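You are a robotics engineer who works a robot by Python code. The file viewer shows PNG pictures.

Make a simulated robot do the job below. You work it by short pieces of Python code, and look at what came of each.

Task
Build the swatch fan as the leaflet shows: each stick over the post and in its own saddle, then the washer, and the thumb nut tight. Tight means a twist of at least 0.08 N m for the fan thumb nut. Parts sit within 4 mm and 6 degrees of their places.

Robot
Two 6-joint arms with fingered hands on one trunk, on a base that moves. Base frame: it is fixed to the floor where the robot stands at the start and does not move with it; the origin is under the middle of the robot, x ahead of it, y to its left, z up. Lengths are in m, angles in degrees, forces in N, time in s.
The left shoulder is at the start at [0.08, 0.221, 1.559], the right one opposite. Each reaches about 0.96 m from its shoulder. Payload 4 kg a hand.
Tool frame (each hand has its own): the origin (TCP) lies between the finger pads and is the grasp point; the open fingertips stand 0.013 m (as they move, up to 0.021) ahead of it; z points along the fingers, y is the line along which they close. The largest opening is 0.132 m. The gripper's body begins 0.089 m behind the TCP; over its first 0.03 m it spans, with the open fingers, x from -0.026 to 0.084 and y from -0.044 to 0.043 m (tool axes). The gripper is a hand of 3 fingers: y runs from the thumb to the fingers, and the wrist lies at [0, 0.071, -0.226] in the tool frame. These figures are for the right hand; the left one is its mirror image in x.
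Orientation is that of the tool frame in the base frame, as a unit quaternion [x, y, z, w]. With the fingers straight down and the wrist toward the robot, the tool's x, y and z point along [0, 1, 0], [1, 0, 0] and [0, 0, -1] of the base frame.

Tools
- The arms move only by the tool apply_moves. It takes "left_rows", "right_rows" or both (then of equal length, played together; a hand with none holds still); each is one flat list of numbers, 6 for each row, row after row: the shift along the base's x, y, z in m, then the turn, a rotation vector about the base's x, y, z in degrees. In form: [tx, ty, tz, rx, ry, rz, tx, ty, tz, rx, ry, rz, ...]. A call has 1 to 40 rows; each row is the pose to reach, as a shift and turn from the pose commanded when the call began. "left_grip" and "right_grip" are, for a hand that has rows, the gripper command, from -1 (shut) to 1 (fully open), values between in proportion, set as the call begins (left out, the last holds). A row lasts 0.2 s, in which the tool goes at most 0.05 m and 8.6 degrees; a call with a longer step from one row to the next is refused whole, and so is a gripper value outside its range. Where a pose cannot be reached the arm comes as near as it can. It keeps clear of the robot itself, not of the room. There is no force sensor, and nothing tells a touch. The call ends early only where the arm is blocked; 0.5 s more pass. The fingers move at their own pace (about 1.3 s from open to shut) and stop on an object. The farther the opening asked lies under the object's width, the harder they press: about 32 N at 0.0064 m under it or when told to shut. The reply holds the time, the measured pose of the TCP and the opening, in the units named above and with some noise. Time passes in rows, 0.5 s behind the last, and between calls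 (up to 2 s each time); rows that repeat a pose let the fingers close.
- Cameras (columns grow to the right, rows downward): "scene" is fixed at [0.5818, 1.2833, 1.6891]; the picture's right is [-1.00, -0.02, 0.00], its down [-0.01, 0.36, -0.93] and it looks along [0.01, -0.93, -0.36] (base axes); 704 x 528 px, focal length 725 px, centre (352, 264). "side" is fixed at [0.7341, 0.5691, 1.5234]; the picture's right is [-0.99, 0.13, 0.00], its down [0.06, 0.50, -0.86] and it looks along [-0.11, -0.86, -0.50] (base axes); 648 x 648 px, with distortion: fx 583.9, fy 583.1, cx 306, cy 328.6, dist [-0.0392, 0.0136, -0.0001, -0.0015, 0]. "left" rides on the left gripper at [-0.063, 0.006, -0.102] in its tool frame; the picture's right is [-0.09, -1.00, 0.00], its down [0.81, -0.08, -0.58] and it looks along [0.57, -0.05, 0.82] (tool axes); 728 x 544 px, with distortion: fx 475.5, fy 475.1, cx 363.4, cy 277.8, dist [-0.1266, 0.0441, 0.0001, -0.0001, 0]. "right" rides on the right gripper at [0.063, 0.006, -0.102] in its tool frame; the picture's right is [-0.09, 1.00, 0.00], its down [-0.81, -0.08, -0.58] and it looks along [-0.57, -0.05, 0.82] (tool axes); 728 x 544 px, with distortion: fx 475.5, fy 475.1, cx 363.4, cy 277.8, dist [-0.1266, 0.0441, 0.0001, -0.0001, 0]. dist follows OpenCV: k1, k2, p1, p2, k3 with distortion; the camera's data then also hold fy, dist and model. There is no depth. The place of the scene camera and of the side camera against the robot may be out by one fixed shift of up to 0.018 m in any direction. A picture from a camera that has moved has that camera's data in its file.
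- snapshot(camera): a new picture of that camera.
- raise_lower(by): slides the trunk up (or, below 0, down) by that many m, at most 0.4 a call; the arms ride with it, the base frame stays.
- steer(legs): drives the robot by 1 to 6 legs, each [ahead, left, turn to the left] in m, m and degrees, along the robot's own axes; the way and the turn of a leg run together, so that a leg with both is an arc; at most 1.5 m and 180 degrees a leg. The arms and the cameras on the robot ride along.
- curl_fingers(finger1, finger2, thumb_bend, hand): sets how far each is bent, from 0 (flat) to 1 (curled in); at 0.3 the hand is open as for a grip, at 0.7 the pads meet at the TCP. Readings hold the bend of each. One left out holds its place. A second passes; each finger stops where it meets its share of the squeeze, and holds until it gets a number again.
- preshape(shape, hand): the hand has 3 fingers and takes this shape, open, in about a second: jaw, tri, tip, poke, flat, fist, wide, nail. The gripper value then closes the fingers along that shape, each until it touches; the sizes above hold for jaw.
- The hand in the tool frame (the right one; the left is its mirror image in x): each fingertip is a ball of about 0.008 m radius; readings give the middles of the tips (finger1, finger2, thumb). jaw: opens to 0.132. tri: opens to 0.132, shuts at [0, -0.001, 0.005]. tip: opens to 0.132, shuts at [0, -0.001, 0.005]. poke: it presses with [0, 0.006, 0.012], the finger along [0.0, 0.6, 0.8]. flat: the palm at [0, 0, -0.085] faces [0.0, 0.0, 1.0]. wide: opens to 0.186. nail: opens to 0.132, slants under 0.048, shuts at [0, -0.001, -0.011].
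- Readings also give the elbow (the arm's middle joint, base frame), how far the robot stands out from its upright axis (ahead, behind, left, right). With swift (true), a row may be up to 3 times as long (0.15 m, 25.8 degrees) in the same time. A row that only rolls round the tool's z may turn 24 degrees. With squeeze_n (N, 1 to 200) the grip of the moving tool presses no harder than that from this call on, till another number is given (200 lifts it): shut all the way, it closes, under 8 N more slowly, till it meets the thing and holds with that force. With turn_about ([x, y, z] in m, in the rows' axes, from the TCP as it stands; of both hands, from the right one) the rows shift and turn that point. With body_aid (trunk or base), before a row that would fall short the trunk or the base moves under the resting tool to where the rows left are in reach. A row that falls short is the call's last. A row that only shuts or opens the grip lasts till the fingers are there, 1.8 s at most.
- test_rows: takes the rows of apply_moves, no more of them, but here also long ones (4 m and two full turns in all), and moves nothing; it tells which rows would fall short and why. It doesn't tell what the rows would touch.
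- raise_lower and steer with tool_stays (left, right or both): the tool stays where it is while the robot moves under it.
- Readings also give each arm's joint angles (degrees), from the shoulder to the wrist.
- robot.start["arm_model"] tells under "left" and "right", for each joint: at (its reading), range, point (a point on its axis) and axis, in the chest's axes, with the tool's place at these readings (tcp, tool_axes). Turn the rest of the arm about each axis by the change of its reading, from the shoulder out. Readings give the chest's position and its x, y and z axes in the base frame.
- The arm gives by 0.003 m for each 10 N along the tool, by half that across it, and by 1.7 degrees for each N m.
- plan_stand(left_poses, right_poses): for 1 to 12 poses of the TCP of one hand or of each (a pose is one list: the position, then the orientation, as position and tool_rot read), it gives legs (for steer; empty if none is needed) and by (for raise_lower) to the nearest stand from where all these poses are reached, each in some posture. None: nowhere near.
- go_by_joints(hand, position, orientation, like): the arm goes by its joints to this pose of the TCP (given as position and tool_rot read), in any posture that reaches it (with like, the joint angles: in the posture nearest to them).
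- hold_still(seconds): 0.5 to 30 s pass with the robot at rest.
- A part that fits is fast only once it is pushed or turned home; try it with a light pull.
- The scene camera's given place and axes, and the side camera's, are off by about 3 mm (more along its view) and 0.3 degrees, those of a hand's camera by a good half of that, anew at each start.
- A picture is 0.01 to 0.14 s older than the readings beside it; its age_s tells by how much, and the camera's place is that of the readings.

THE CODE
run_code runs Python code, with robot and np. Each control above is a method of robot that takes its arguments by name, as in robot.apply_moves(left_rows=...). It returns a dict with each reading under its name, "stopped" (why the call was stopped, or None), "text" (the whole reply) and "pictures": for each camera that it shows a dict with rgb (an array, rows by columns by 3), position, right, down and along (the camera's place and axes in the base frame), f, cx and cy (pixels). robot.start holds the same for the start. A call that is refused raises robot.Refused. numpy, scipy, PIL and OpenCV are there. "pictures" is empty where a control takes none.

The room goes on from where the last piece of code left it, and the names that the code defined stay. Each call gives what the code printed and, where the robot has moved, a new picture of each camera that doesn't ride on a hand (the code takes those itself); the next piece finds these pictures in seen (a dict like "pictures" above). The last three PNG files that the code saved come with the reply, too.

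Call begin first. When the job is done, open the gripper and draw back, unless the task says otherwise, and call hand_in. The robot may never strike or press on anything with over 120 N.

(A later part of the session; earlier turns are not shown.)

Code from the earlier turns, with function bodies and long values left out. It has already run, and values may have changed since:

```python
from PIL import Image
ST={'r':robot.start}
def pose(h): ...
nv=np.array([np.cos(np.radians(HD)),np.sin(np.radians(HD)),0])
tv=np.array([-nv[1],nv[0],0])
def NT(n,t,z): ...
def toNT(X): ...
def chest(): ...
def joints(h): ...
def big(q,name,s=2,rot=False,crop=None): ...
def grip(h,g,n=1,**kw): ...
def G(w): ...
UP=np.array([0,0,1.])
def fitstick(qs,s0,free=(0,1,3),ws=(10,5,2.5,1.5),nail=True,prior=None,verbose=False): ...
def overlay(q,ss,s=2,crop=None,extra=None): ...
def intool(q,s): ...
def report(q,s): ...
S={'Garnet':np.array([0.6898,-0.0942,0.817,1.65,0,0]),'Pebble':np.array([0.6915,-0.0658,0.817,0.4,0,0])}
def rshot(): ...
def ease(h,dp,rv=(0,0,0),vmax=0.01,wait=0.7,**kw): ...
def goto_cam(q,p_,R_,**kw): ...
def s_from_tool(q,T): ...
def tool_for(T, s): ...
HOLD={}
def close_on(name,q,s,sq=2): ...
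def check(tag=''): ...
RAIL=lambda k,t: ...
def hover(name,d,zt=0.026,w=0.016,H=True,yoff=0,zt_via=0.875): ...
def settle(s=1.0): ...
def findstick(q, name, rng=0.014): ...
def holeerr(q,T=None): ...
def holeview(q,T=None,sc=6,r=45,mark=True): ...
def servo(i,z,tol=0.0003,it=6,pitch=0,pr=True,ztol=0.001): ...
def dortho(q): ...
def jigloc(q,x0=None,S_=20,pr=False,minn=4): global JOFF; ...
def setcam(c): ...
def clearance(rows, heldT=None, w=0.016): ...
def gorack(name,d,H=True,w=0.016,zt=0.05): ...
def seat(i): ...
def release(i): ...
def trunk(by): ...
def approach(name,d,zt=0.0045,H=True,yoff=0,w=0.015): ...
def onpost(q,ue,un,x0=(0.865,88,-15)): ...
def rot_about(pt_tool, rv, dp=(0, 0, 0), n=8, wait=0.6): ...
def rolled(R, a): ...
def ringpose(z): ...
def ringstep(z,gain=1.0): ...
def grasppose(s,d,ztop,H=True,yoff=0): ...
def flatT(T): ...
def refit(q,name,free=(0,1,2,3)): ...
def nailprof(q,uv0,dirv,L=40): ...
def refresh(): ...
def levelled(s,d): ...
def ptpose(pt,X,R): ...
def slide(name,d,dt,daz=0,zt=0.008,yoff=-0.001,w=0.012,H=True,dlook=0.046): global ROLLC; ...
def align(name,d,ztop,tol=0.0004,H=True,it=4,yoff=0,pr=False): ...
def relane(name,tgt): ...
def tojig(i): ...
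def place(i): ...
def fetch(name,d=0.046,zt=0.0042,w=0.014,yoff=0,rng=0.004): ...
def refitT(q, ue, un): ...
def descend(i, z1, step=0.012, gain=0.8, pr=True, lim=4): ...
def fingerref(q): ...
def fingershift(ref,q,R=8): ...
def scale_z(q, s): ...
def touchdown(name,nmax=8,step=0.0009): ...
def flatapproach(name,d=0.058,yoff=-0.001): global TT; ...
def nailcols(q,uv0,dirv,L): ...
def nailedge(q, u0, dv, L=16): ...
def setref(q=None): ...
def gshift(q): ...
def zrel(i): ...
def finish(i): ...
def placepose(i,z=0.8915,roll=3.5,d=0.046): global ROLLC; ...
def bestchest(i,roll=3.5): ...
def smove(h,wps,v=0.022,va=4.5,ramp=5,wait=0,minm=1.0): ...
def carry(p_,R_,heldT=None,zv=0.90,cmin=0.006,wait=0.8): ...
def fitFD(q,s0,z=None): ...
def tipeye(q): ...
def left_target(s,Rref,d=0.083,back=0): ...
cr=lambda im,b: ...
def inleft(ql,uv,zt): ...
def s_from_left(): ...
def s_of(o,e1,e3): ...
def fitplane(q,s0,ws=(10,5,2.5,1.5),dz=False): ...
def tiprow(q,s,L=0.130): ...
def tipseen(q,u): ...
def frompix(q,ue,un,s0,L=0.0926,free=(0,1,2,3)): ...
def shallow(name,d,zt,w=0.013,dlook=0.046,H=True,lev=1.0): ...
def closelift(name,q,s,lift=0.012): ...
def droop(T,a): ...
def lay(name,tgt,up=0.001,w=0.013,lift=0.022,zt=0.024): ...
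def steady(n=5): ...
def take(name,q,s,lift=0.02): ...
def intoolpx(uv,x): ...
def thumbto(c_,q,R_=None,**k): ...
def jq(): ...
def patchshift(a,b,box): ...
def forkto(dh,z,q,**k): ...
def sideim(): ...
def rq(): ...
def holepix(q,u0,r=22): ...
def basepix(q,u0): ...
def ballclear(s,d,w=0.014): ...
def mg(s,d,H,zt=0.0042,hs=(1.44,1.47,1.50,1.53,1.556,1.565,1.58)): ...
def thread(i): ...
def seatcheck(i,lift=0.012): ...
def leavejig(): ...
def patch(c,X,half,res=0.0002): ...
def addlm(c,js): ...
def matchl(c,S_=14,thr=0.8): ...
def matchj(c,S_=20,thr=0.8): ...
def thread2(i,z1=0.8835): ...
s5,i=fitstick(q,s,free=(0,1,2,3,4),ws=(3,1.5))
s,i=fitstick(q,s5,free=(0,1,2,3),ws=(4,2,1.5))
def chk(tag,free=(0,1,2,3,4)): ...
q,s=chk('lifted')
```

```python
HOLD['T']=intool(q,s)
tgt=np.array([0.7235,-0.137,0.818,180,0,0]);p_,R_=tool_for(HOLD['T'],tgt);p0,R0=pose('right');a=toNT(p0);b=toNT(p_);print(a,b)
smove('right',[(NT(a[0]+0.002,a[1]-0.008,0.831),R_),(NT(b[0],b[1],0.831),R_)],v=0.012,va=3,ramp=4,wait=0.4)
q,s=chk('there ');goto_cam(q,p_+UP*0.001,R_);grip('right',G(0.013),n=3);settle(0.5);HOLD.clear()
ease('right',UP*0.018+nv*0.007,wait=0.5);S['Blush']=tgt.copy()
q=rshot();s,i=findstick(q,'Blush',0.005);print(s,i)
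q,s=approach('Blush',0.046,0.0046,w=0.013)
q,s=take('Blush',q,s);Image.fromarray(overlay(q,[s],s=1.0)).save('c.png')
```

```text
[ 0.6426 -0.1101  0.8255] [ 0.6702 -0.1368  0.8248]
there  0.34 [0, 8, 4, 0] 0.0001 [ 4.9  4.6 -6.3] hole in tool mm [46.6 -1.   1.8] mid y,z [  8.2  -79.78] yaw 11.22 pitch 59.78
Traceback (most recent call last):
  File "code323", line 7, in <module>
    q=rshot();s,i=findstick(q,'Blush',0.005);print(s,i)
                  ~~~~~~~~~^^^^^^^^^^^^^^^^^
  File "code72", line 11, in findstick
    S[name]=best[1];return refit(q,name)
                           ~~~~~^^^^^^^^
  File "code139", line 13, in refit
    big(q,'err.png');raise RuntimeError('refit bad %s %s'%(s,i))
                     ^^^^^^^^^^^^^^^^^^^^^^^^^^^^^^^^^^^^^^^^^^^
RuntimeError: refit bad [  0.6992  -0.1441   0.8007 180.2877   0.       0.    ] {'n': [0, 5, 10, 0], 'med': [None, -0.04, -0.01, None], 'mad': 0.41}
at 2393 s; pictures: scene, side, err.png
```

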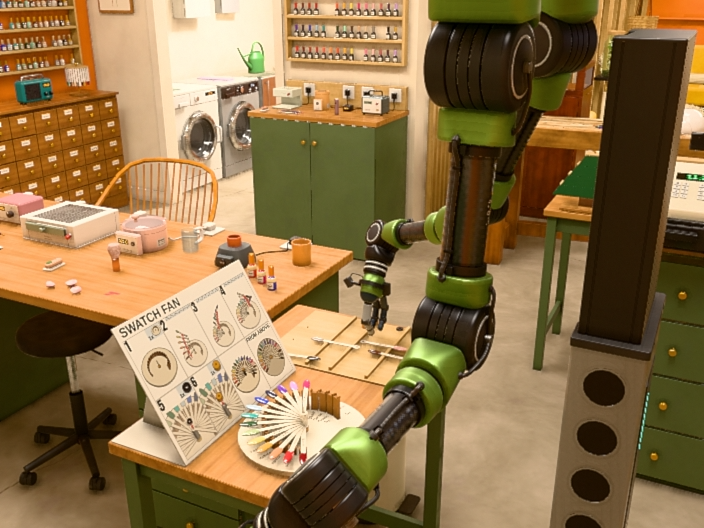

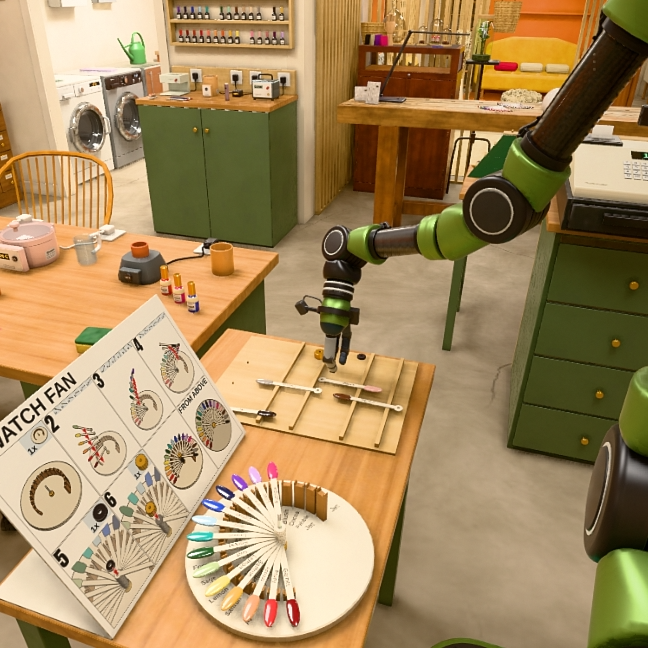

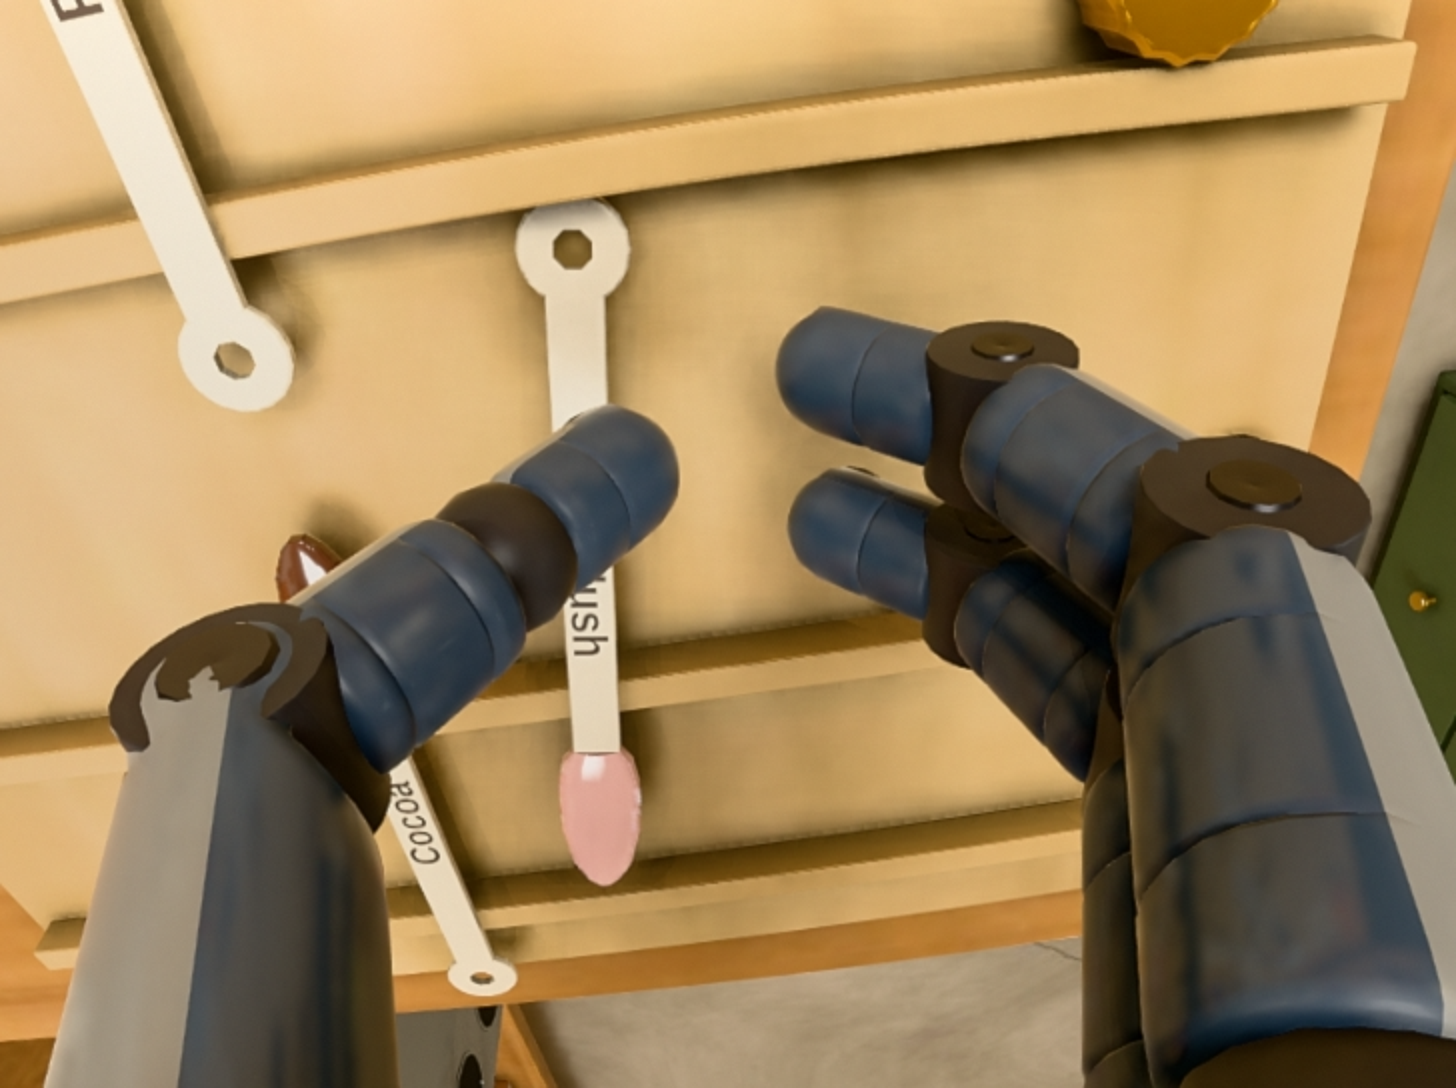

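```python
q=rshot();s0=np.array([0.696,-0.117,0.8100,175,6.0,0])
S['Blush']=frompix(q,(286,124),(298,375.5),s0,free=(0,1,3));print(S['Blush'])
hover('Blush',0.046,zt=0.026,w=0.013)
q,s=shallow('Blush',0.055,0.0062,w=0.013,dlook=0.046,lev=0.0)
s5,i=fitstick(q,s,free=(0,1,2,3,4),ws=(3,1.5));print(s5,i);report(q,s5);print(toNT(q['tp']),joints('right'))
Image.fromarray(overlay(q,[s],s=1.5)).save('a.png')
```

```text
[  0.6962  -0.1197   0.81   172.539    6.       0.    ]
[  0.6969  -0.1189   0.8114 172.575    6.       0.    ] {'n': [26, 32, 78, 10], 'med': [-0.26, 0.33, -0.0, 0.09], 'mad': 0.14}
hole in tool mm [56.2 -0.4  6.8] mid y,z [-0.47  7.03] yaw -0.11 pitch -0.28
hole in tool mm [56.1 -0.3  5.4] mid y,z [-0.28  5.45] yaw -0.0 pitch -0.05
[  0.6979  -0.12     0.8114 172.612    6.       0.    ] {'n': [2, 0, 78, 9], 'med': [-3.24, None, 0.37, 0.0], 'mad': 0.35} finger shift [[0.05, -0.12], [0.06, -0.03], [-0.12, 0.0]]
[  0.6953  -0.1198   0.8093 172.5507   5.8566   0.    ] {'n': [10, 7, 78, 10], 'med': [-0.05, -0.01, 0.03, -0.05], 'mad': 0.1}
hole in tool mm [53.8 -0.3  7.8] mid y,z [-0.39  7.99] yaw -0.07 pitch -0.19
[ 0.6432 -0.1128  0.8227] [ 22.4  16.1   0.   49.8  33.3 -83.4  67.7]
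at 2403 s; pictures: scene, side, a.png
```

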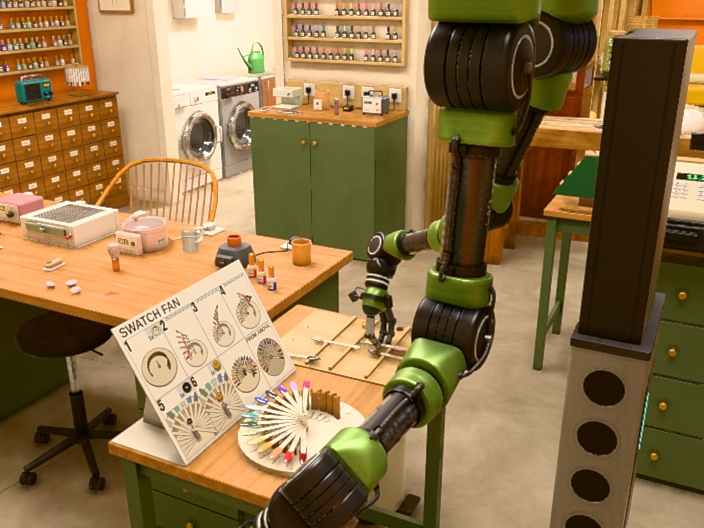

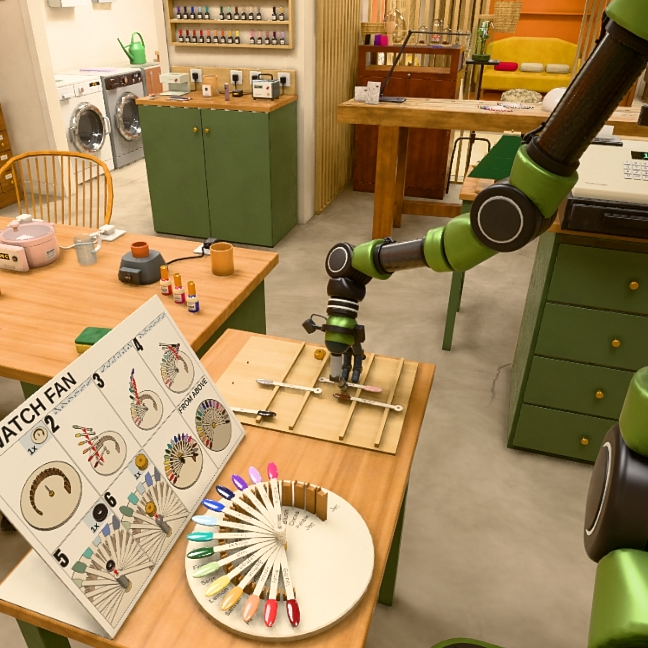

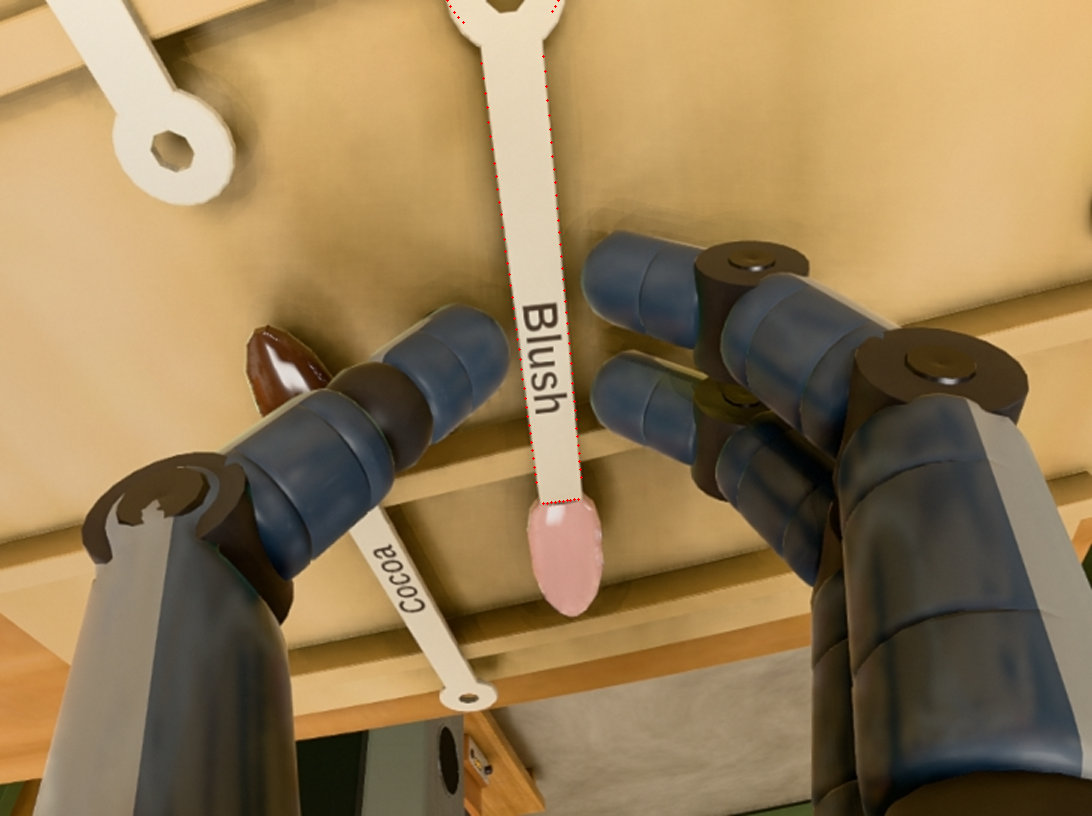

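```python
ref=fingerref(q)
def fit5(q,s):
    s,i=fitstick(q,s,free=(0,1,2,3),ws=(6,3));s,i=fitstick(q,s,free=(0,1,2,3,4),ws=(3,1.5));return s,i
ease('right',q['TR']@[-0.0012,0,0]-UP*0.0006,wait=0.5)
for k in range(4):
    q=rshot();s5,i=fit5(q,s5);f=fingershift(ref,q);print(f.round(2).tolist(),i['n'],end=' ');report(q,s5)
    if np.abs(f).max()>0.9: break
    ease('right',-UP*0.0006,wait=0.5)
Image.fromarray(overlay(q,[s5],s=1.5)).save('a.png')
```

```text
[[-0.03, 0.14], [-0.01, 0.05], [0.09, 0.0]] [8, 0, 78, 10] hole in tool mm [55.  -0.2  7.3] mid y,z [-0.23  7.39] yaw -0.04 pitch -0.06
[[-0.03, 0.07], [-0.02, 0.04], [0.04, 0.13]] [8, 0, 78, 10] hole in tool mm [54.9 -0.2  7.1] mid y,z [-0.27  7.18] yaw -0.06 pitch -0.08
[[-0.02, 0.01], [-0.02, 0.05], [1.12, 0.27]] [8, 0, 78, 10] hole in tool mm [54.9  0.1  7. ] mid y,z [0.06 6.98] yaw -0.07 pitch -0.02
at 2406 s; pictures: scene, side, a.png
```

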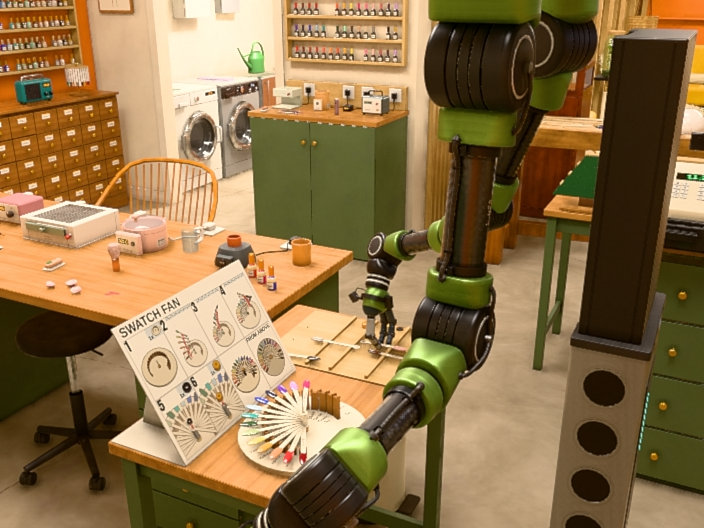

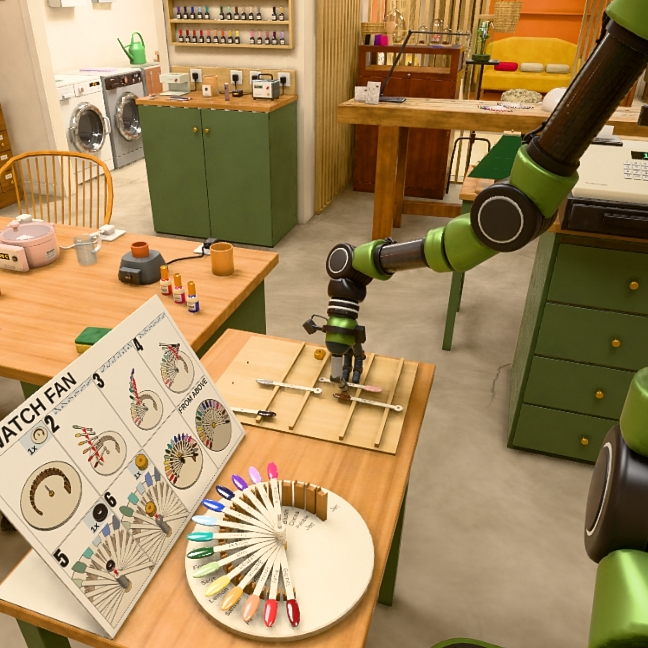

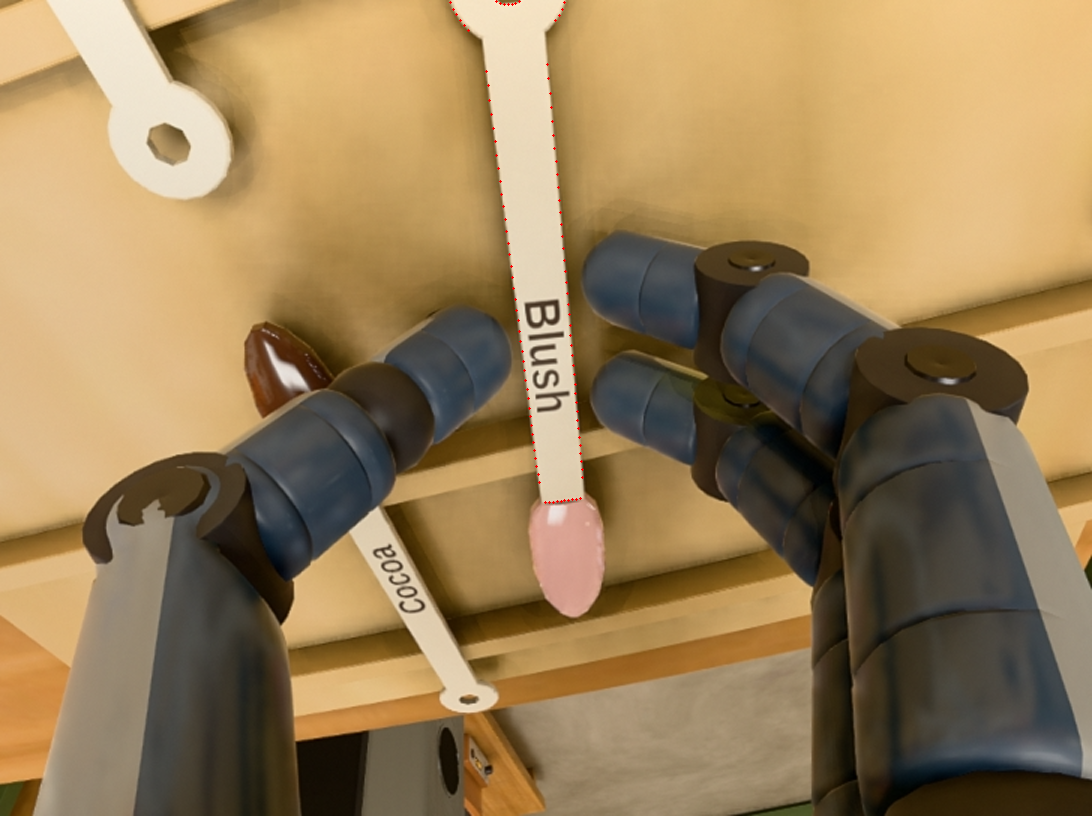

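```python
ease('right',UP*0.0002,wait=0)
q=rshot();s,i=fit5(q,s5);HOLD.clear();HOLD.update(name='Blush',z=0.818,T=intool(q,s))
grip('right',-1,squeeze_n=1.5);settle(0.5)
p0,R0=pose('right')
smove('right',[(p0+UP*0.010,R0),(p0+UP*0.0135+nv*0.004,R0),(p0+UP*0.0135+nv*0.024-tv*0.006,R0)],v=0.007,ramp=3,wait=0)
q=rshot();print(ST['r']['right_gripper_width']);big(q,'a.png',1.5)
```

```text
0.0001
at 2410 s; pictures: scene, side, a.png
```

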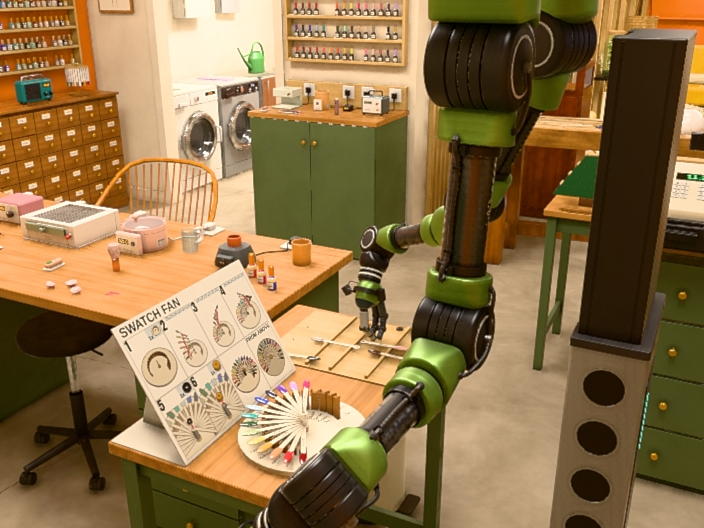

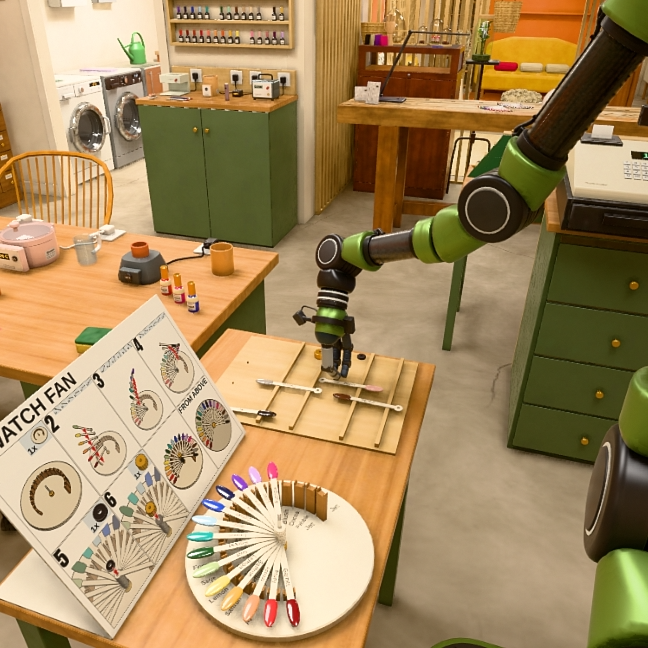

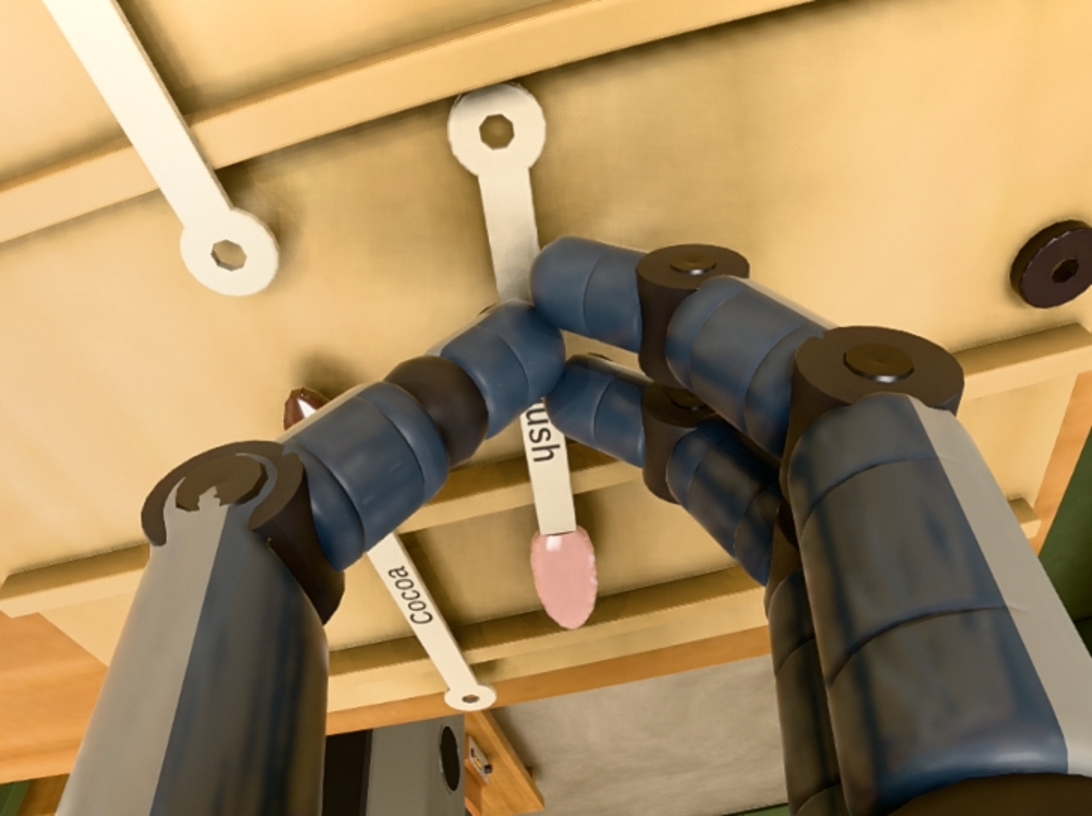

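```python
HOLD.clear();ease('right',UP*0.006,wait=0);grip('right',G(0.013),n=3,squeeze_n=10);settle(0.5)
q=rshot();S['Blush']=np.array([0.6965,-0.120,0.8098,172.6,5.9,0]);s,i=findstick(q,'Blush',0.004);print(s,i)
goto_cam(q,*grasppose(s,0.030,0.020));q=rshot();s,i=fit5(q,s);print(s,i);report(q,s)
goto_cam(q,*grasppose(s,0.030,0.0112));q=rshot();s,i=fit5(q,s);report(q,s);ref=fingerref(q)
for k in range(5):
    ease('right',-UP*0.0006,wait=0.5)
    q=rshot();s,i=fit5(q,s);f=fingershift(ref,q);print(f.round(2).tolist(),i['n'],end=' ');report(q,s)
    if np.abs(f).max()>0.7: break
Image.fromarray(overlay(q,[s],s=1.5)).save('a.png');print(s,toNT(q['tp']))
```

```text
[  0.6951  -0.1177   0.8114 174.1638   5.9      0.    ] {'n': [26, 32, 75, 10], 'med': [-0.21, 0.19, 0.01, 0.02], 'mad': 0.14}
[  0.6955  -0.1187   0.8115 174.2923   5.6778   0.    ] {'n': [26, 32, 78, 10], 'med': [-0.08, 0.22, 0.09, 0.0], 'mad': 0.14}
hole in tool mm [30.1 -1.6 20.1] mid y,z [-1.36 20.1 ] yaw 0.41 pitch 0.01
hole in tool mm [29.6 -0.3 12. ] mid y,z [-0.28 11.74] yaw 0.08 pitch 0.49
[[0.0, -0.11], [-0.01, 0.05], [-0.12, -0.1]] [25, 32, 78, 10] hole in tool mm [29.6 -0.5 11.4] mid y,z [-0.45 11.13] yaw 0.06 pitch 0.46
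[[0.04, -0.07], [0.06, 0.11], [-0.06, -0.05]] [25, 32, 78, 10] hole in tool mm [29.4 -0.7 10.8] mid y,z [-0.64 10.54] yaw 0.07 pitch 0.42
[[-0.0, -0.04], [0.01, 0.18], [-0.09, -0.05]] [25, 32, 78, 10] hole in tool mm [29.6 -0.4  9.7] mid y,z [-0.39  9.49] yaw 0.07 pitch 0.47
[[-0.01, -0.05], [0.01, 0.22], [-0.1, -0.04]] [25, 32, 78, 10] hole in tool mm [29.4 -0.6  9.3] mid y,z [-0.54  9.  ] yaw 0.07 pitch 0.54
[[-0.01, -0.13], [-0.0, 0.21], [-0.16, -0.1]] [25, 32, 78, 10] hole in tool mm [29.4 -0.6  9.3] mid y,z [-0.52  8.99] yaw 0.07 pitch 0.54
[  0.6958  -0.1173   0.8097 174.1578   6.0822   0.    ] [ 0.6676 -0.1144  0.8218]
at 2423 s; pictures: scene, side, a.png
```

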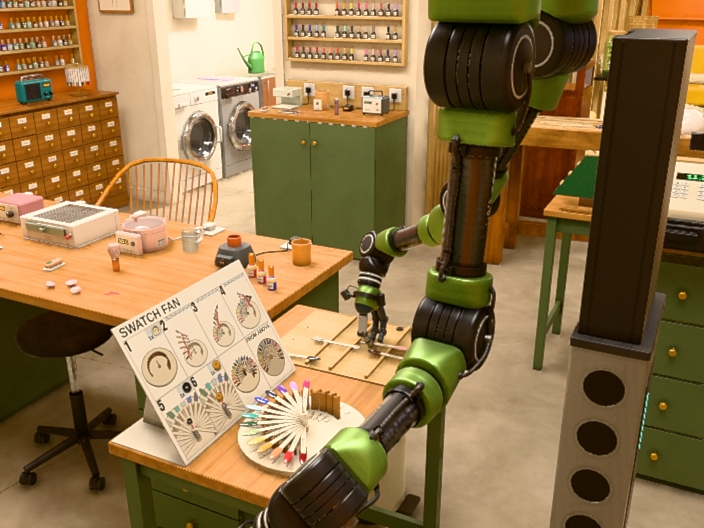

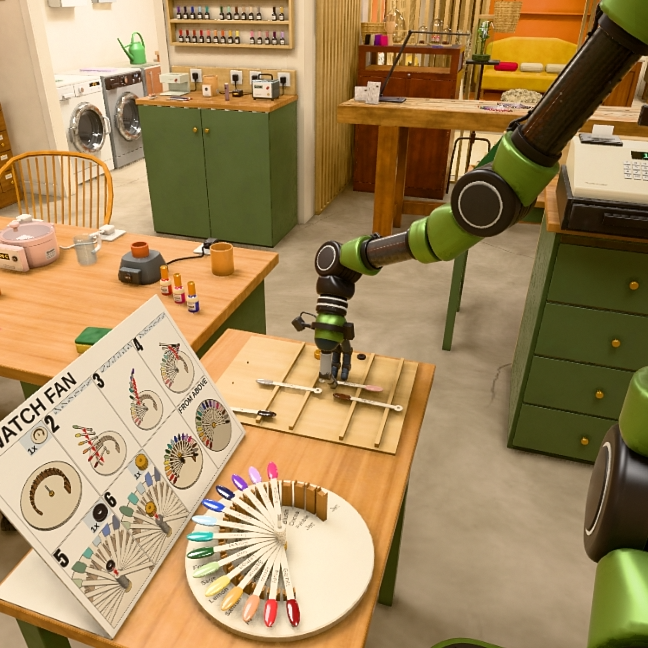

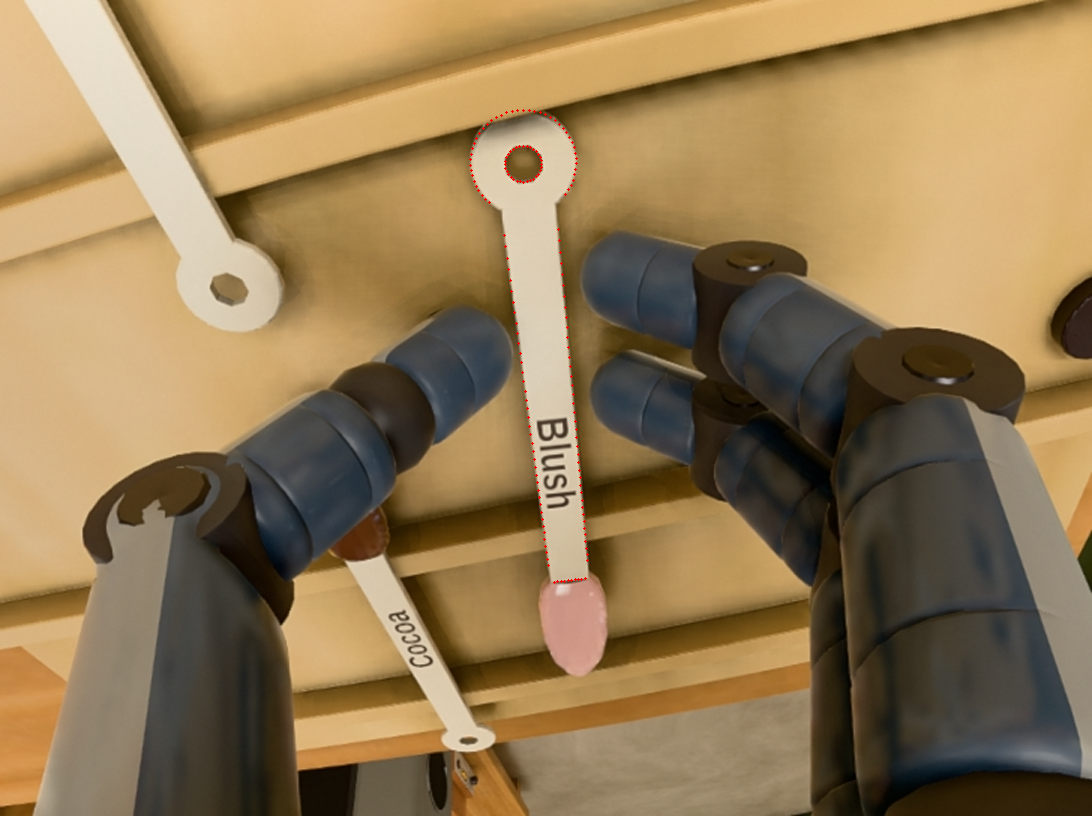

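```python
ease('right',UP*0.0004,wait=0)
grip('right',-1,squeeze_n=2);settle(0.5);q0=rshot();print(ST['r']['right_gripper_width'])
ease('right',-nv*0.026-tv*0.010+UP*0.0012,rv=(0,0,4),vmax=0.003,wait=0.3);q1=rshot();print(ST['r']['right_gripper_width'],toNT(q1['tp']))
grip('right',G(0.013),n=4);settle(0.8);q2=rshot()
Image.fromarray(np.hstack([overlay(x,[],s=1.4,crop=(200,0,520,500)) for x in(q0,q1,q2)])).save('a.png')
```

```text
0.004
0.0032 [ 0.6422 -0.1248  0.8241]
at 2431 s; pictures: scene, side, a.png
```

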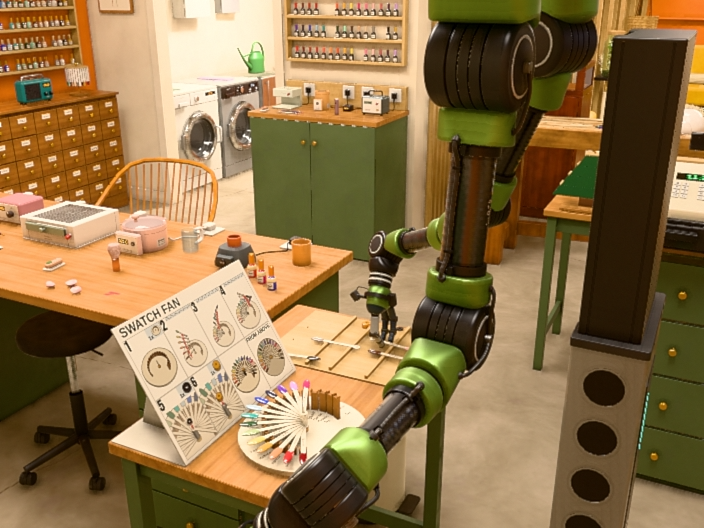

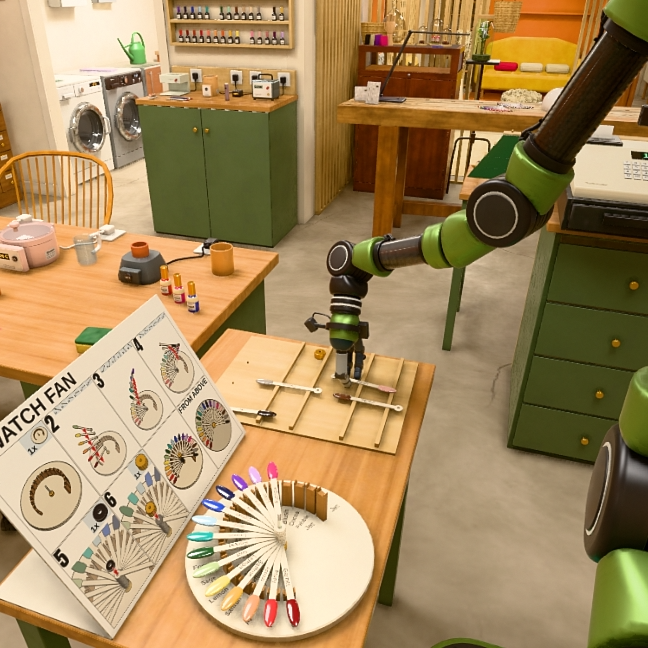

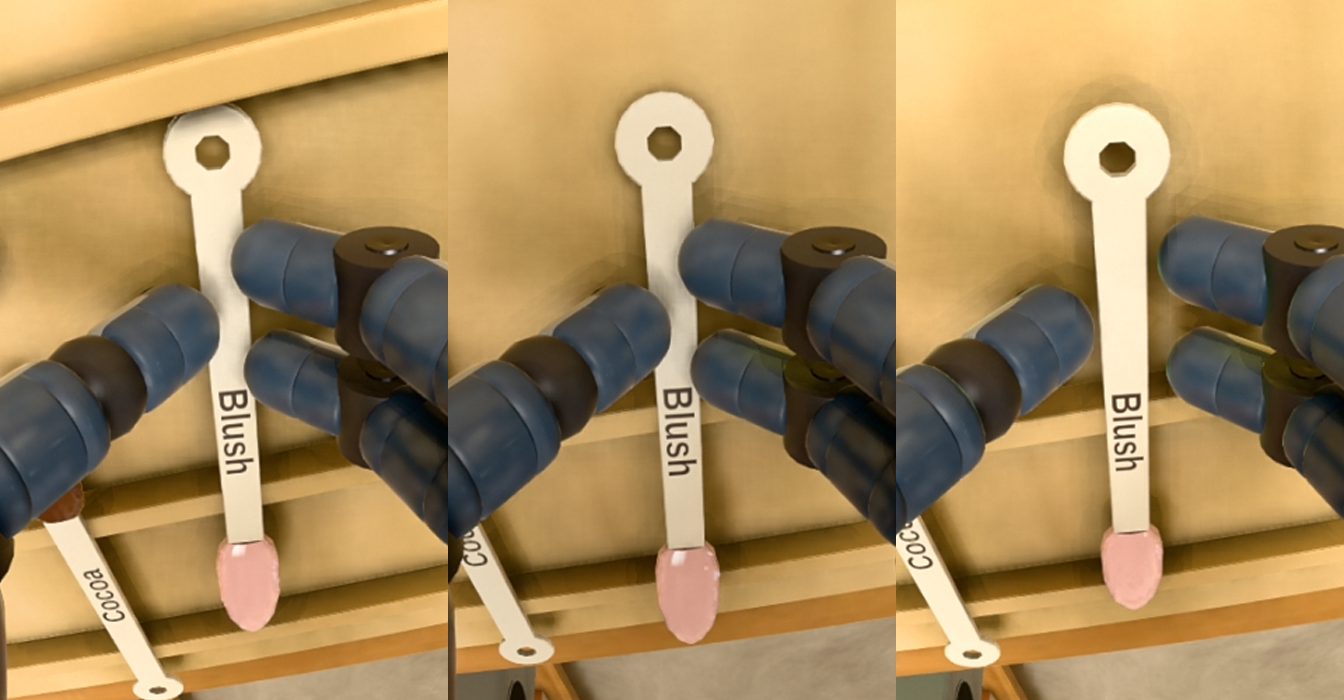

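```python
ease('right',UP*0.012,wait=0.5);q=rshot()
S['Blush']=frompix(q,(356,100),(366,330),np.array([0.672,-0.128,0.8182,176,0,0]),free=(0,1,3)) if False else np.array([0.672,-0.127,0.8182,176,0,0])
s,i=findstick(q,'Blush',0.006);print(s,i);s5,i=fit5(q,s);print(s5,i)
d=s[0]-(RAIL(2,s[1])+0.0265);print(d)
S['Blush']=s
goto_cam(q,*grasppose(s,d,0.012));q=rshot();s5,i=fit5(q,s);print(s5,i);S['Blush']=s5.copy()
goto_cam(q,*grasppose(s5,d,0.0055));q,s=align('Blush',d,0.0046,tol=0.0006,it=1);report(q,s);print(toNT(q['tp']))
Image.fromarray(overlay(q,[s],s=1.3)).save('a.png')
```

```text
[  0.6718  -0.1283   0.8179 174.813    0.       0.    ] {'n': [22, 32, 78, 10], 'med': [-0.42, 0.22, -0.03, 0.11], 'mad': 0.16}
[  0.6723  -0.1283   0.8192 174.8355  -0.5836   0.    ] {'n': [22, 32, 78, 10], 'med': [-0.05, 0.13, 0.06, -0.01], 'mad': 0.13}
0.029241584044588653
[  0.6716  -0.1276   0.8194 174.769   -0.4492   0.    ] {'n': [24, 32, 78, 10], 'med': [-0.07, 0.03, 0.03, 0.01], 'mad': 0.15}
hole in tool mm [28.9 -0.4  4.3] mid y,z [-0.34  4.13] yaw 0.22 pitch 0.26
[ 0.6426 -0.1246  0.8235]
at 2438 s; pictures: scene, side, a.png
```

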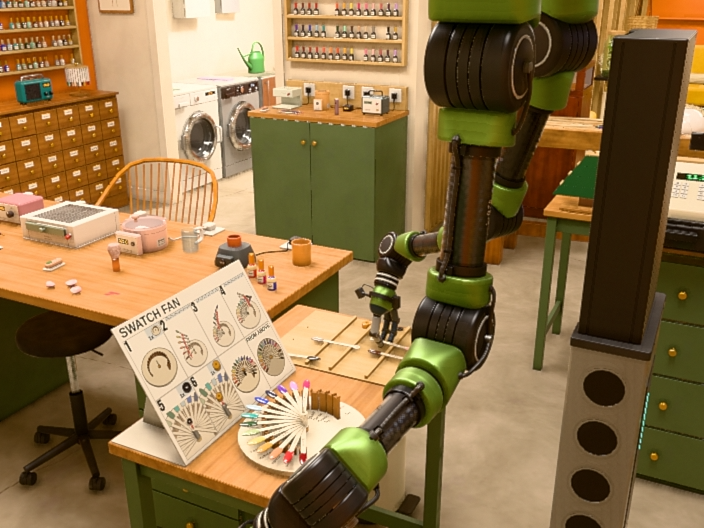

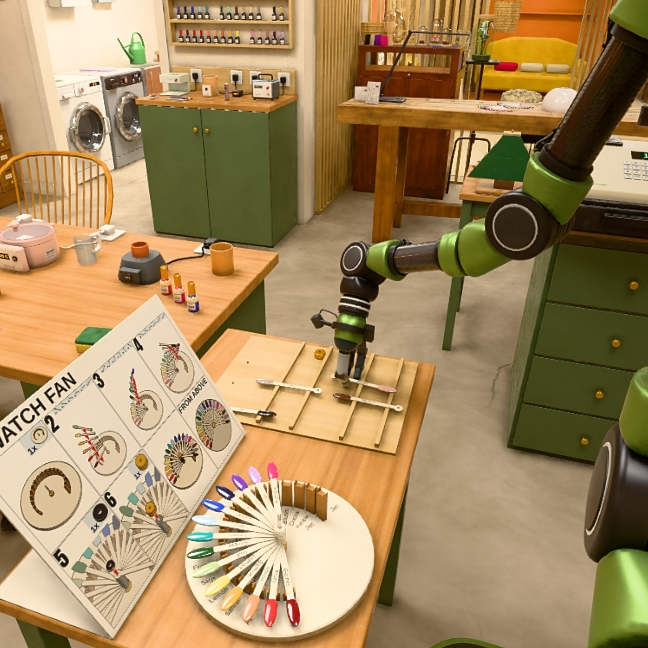

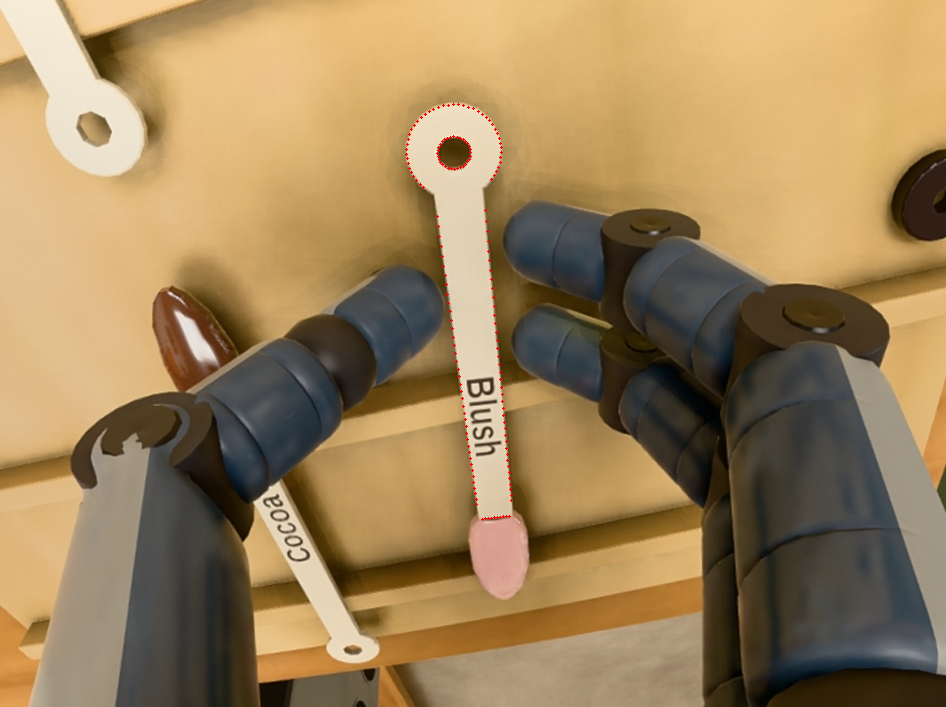

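```python
HOLD.clear();HOLD['z']=s[2]
q,s=close_on('Blush',q,s,2);HOLD['T0']=HOLD['T'];HOLD['T60']=HOLD['T6']
ease('right',UP*0.005,wait=0.5);q,s=refresh()
tgt=np.array([0.7125,-0.137,0.8185,178,0,0]);p_,R_=tool_for(HOLD['T'],tgt)
smove('right',[(p_+UP*0.0055,R_)],v=0.010,va=3,ramp=4,wait=0.3)
q,s6=check('there ')
goto_cam(q,p_+UP*0.0006,R_);grip('right',G(0.013),n=3);settle(0.5);HOLD.clear()
ease('right',UP*0.018-nv*0.016,wait=0.5);S['Blush']=tgt.copy()
q=rshot();s,i=findstick(q,'Blush',0.005);print(s,i)
q,s=approach('Blush',0.046,0.0042,w=0.013)
q,s=take('Blush',q,s);Image.fromarray(overlay(q,[s],s=1.0)).save('c.png')
```

```text
closed mad0.14 t 2439.9 w 0.0067 hole [28.9 -0.3  3.8] mid [-0.1  3.8] yaw 0.4 pitch 0.0 roll -4.7 [ 10.8  10.7 -13.4]
hole in tool mm [28.8 -0.4  4.2] mid y,z [-0.14  4.09] yaw 0.47 pitch 0.25
now    mad0.15 t 2441.3 w 0.0067 hole [29.  -0.3  3.7] mid [-0.1  3.7] yaw 0.5 pitch -0.0 roll -5.0 [ 10.8  10.7 -13.4]
hole in tool mm [28.8 -0.4  4.1] mid y,z [-0.14  4.03] yaw 0.49 pitch 0.17
there  mad0.17 t 2444.5 w 0.0067 hole [29.  -0.3  3.5] mid [-0.1  3.6] yaw 0.4 pitch -0.2 roll -3.7 [ 10.8  10.7 -13.4]
[  0.7111  -0.1366   0.8182 178.0735   0.       0.    ] {'n': [29, 32, 78, 10], 'med': [-0.55, 0.38, -0.05, 0.15], 'mad': 0.16}
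hole in tool mm [45.4 -1.5 17.8] mid y,z [-1.5  17.55] yaw 0.03 pitch 0.26
aligned [  0.7112  -0.1364   0.8189 178.1251   0.    ] hole in tool mm [46.1 -0.6  3.9] mid y,z [-0.56  4.12] yaw 0.0 pitch -0.25
closed mad0.21 t 2458.6 w 0.0047 hole [46.4  0.9  2.2] mid [-0.2  3.2] yaw -1.3 pitch -1.2 roll -3.6 [ 10.7   9.8 -12.9]
hole in tool mm [46.2  0.8  4.1] mid y,z [-0.24  4.19] yaw -1.25 pitch -0.17
steady mad0.20 t 2460.7 w 0.0047 hole [46.4  1.   1.5] mid [-0.2  3.3] yaw -1.5 pitch -2.1 roll -3.6 [ 10.7   9.8 -12.9]
steady mad0.20 t 2462.7 w 0.0047 hole [46.4  1.   1.5] mid [-0.2  3.2] yaw -1.5 pitch -2.2 roll -3.7 [ 10.7   9.8 -12.9]
steady mad0.21 t 2464.9 w 0.0047 hole [46.4  1.   1.5] mid [-0.2  3.2] yaw -1.5 pitch -2.1 roll -3.5 [ 10.7   9.8 -12.9]
steady mad0.21 t 2466.9 w 0.0047 hole [46.4  1.   1.5] mid [-0.2  3.3] yaw -1.5 pitch -2.1 roll -3.6 [ 10.7   9.8 -12.9]
now    mad0.20 t 2466.9 w 0.0047 hole [46.5  1.   1.5] mid [-0.2  3.2] yaw -1.5 pitch -2.1 roll -3.6 [ 10.7   9.8 -12.9]
hole in tool mm [46.2  0.9  3.3] mid y,z [-0.23  4.19] yaw -1.43 pitch -1.1
at 2467 s; pictures: scene, side, c.png
```

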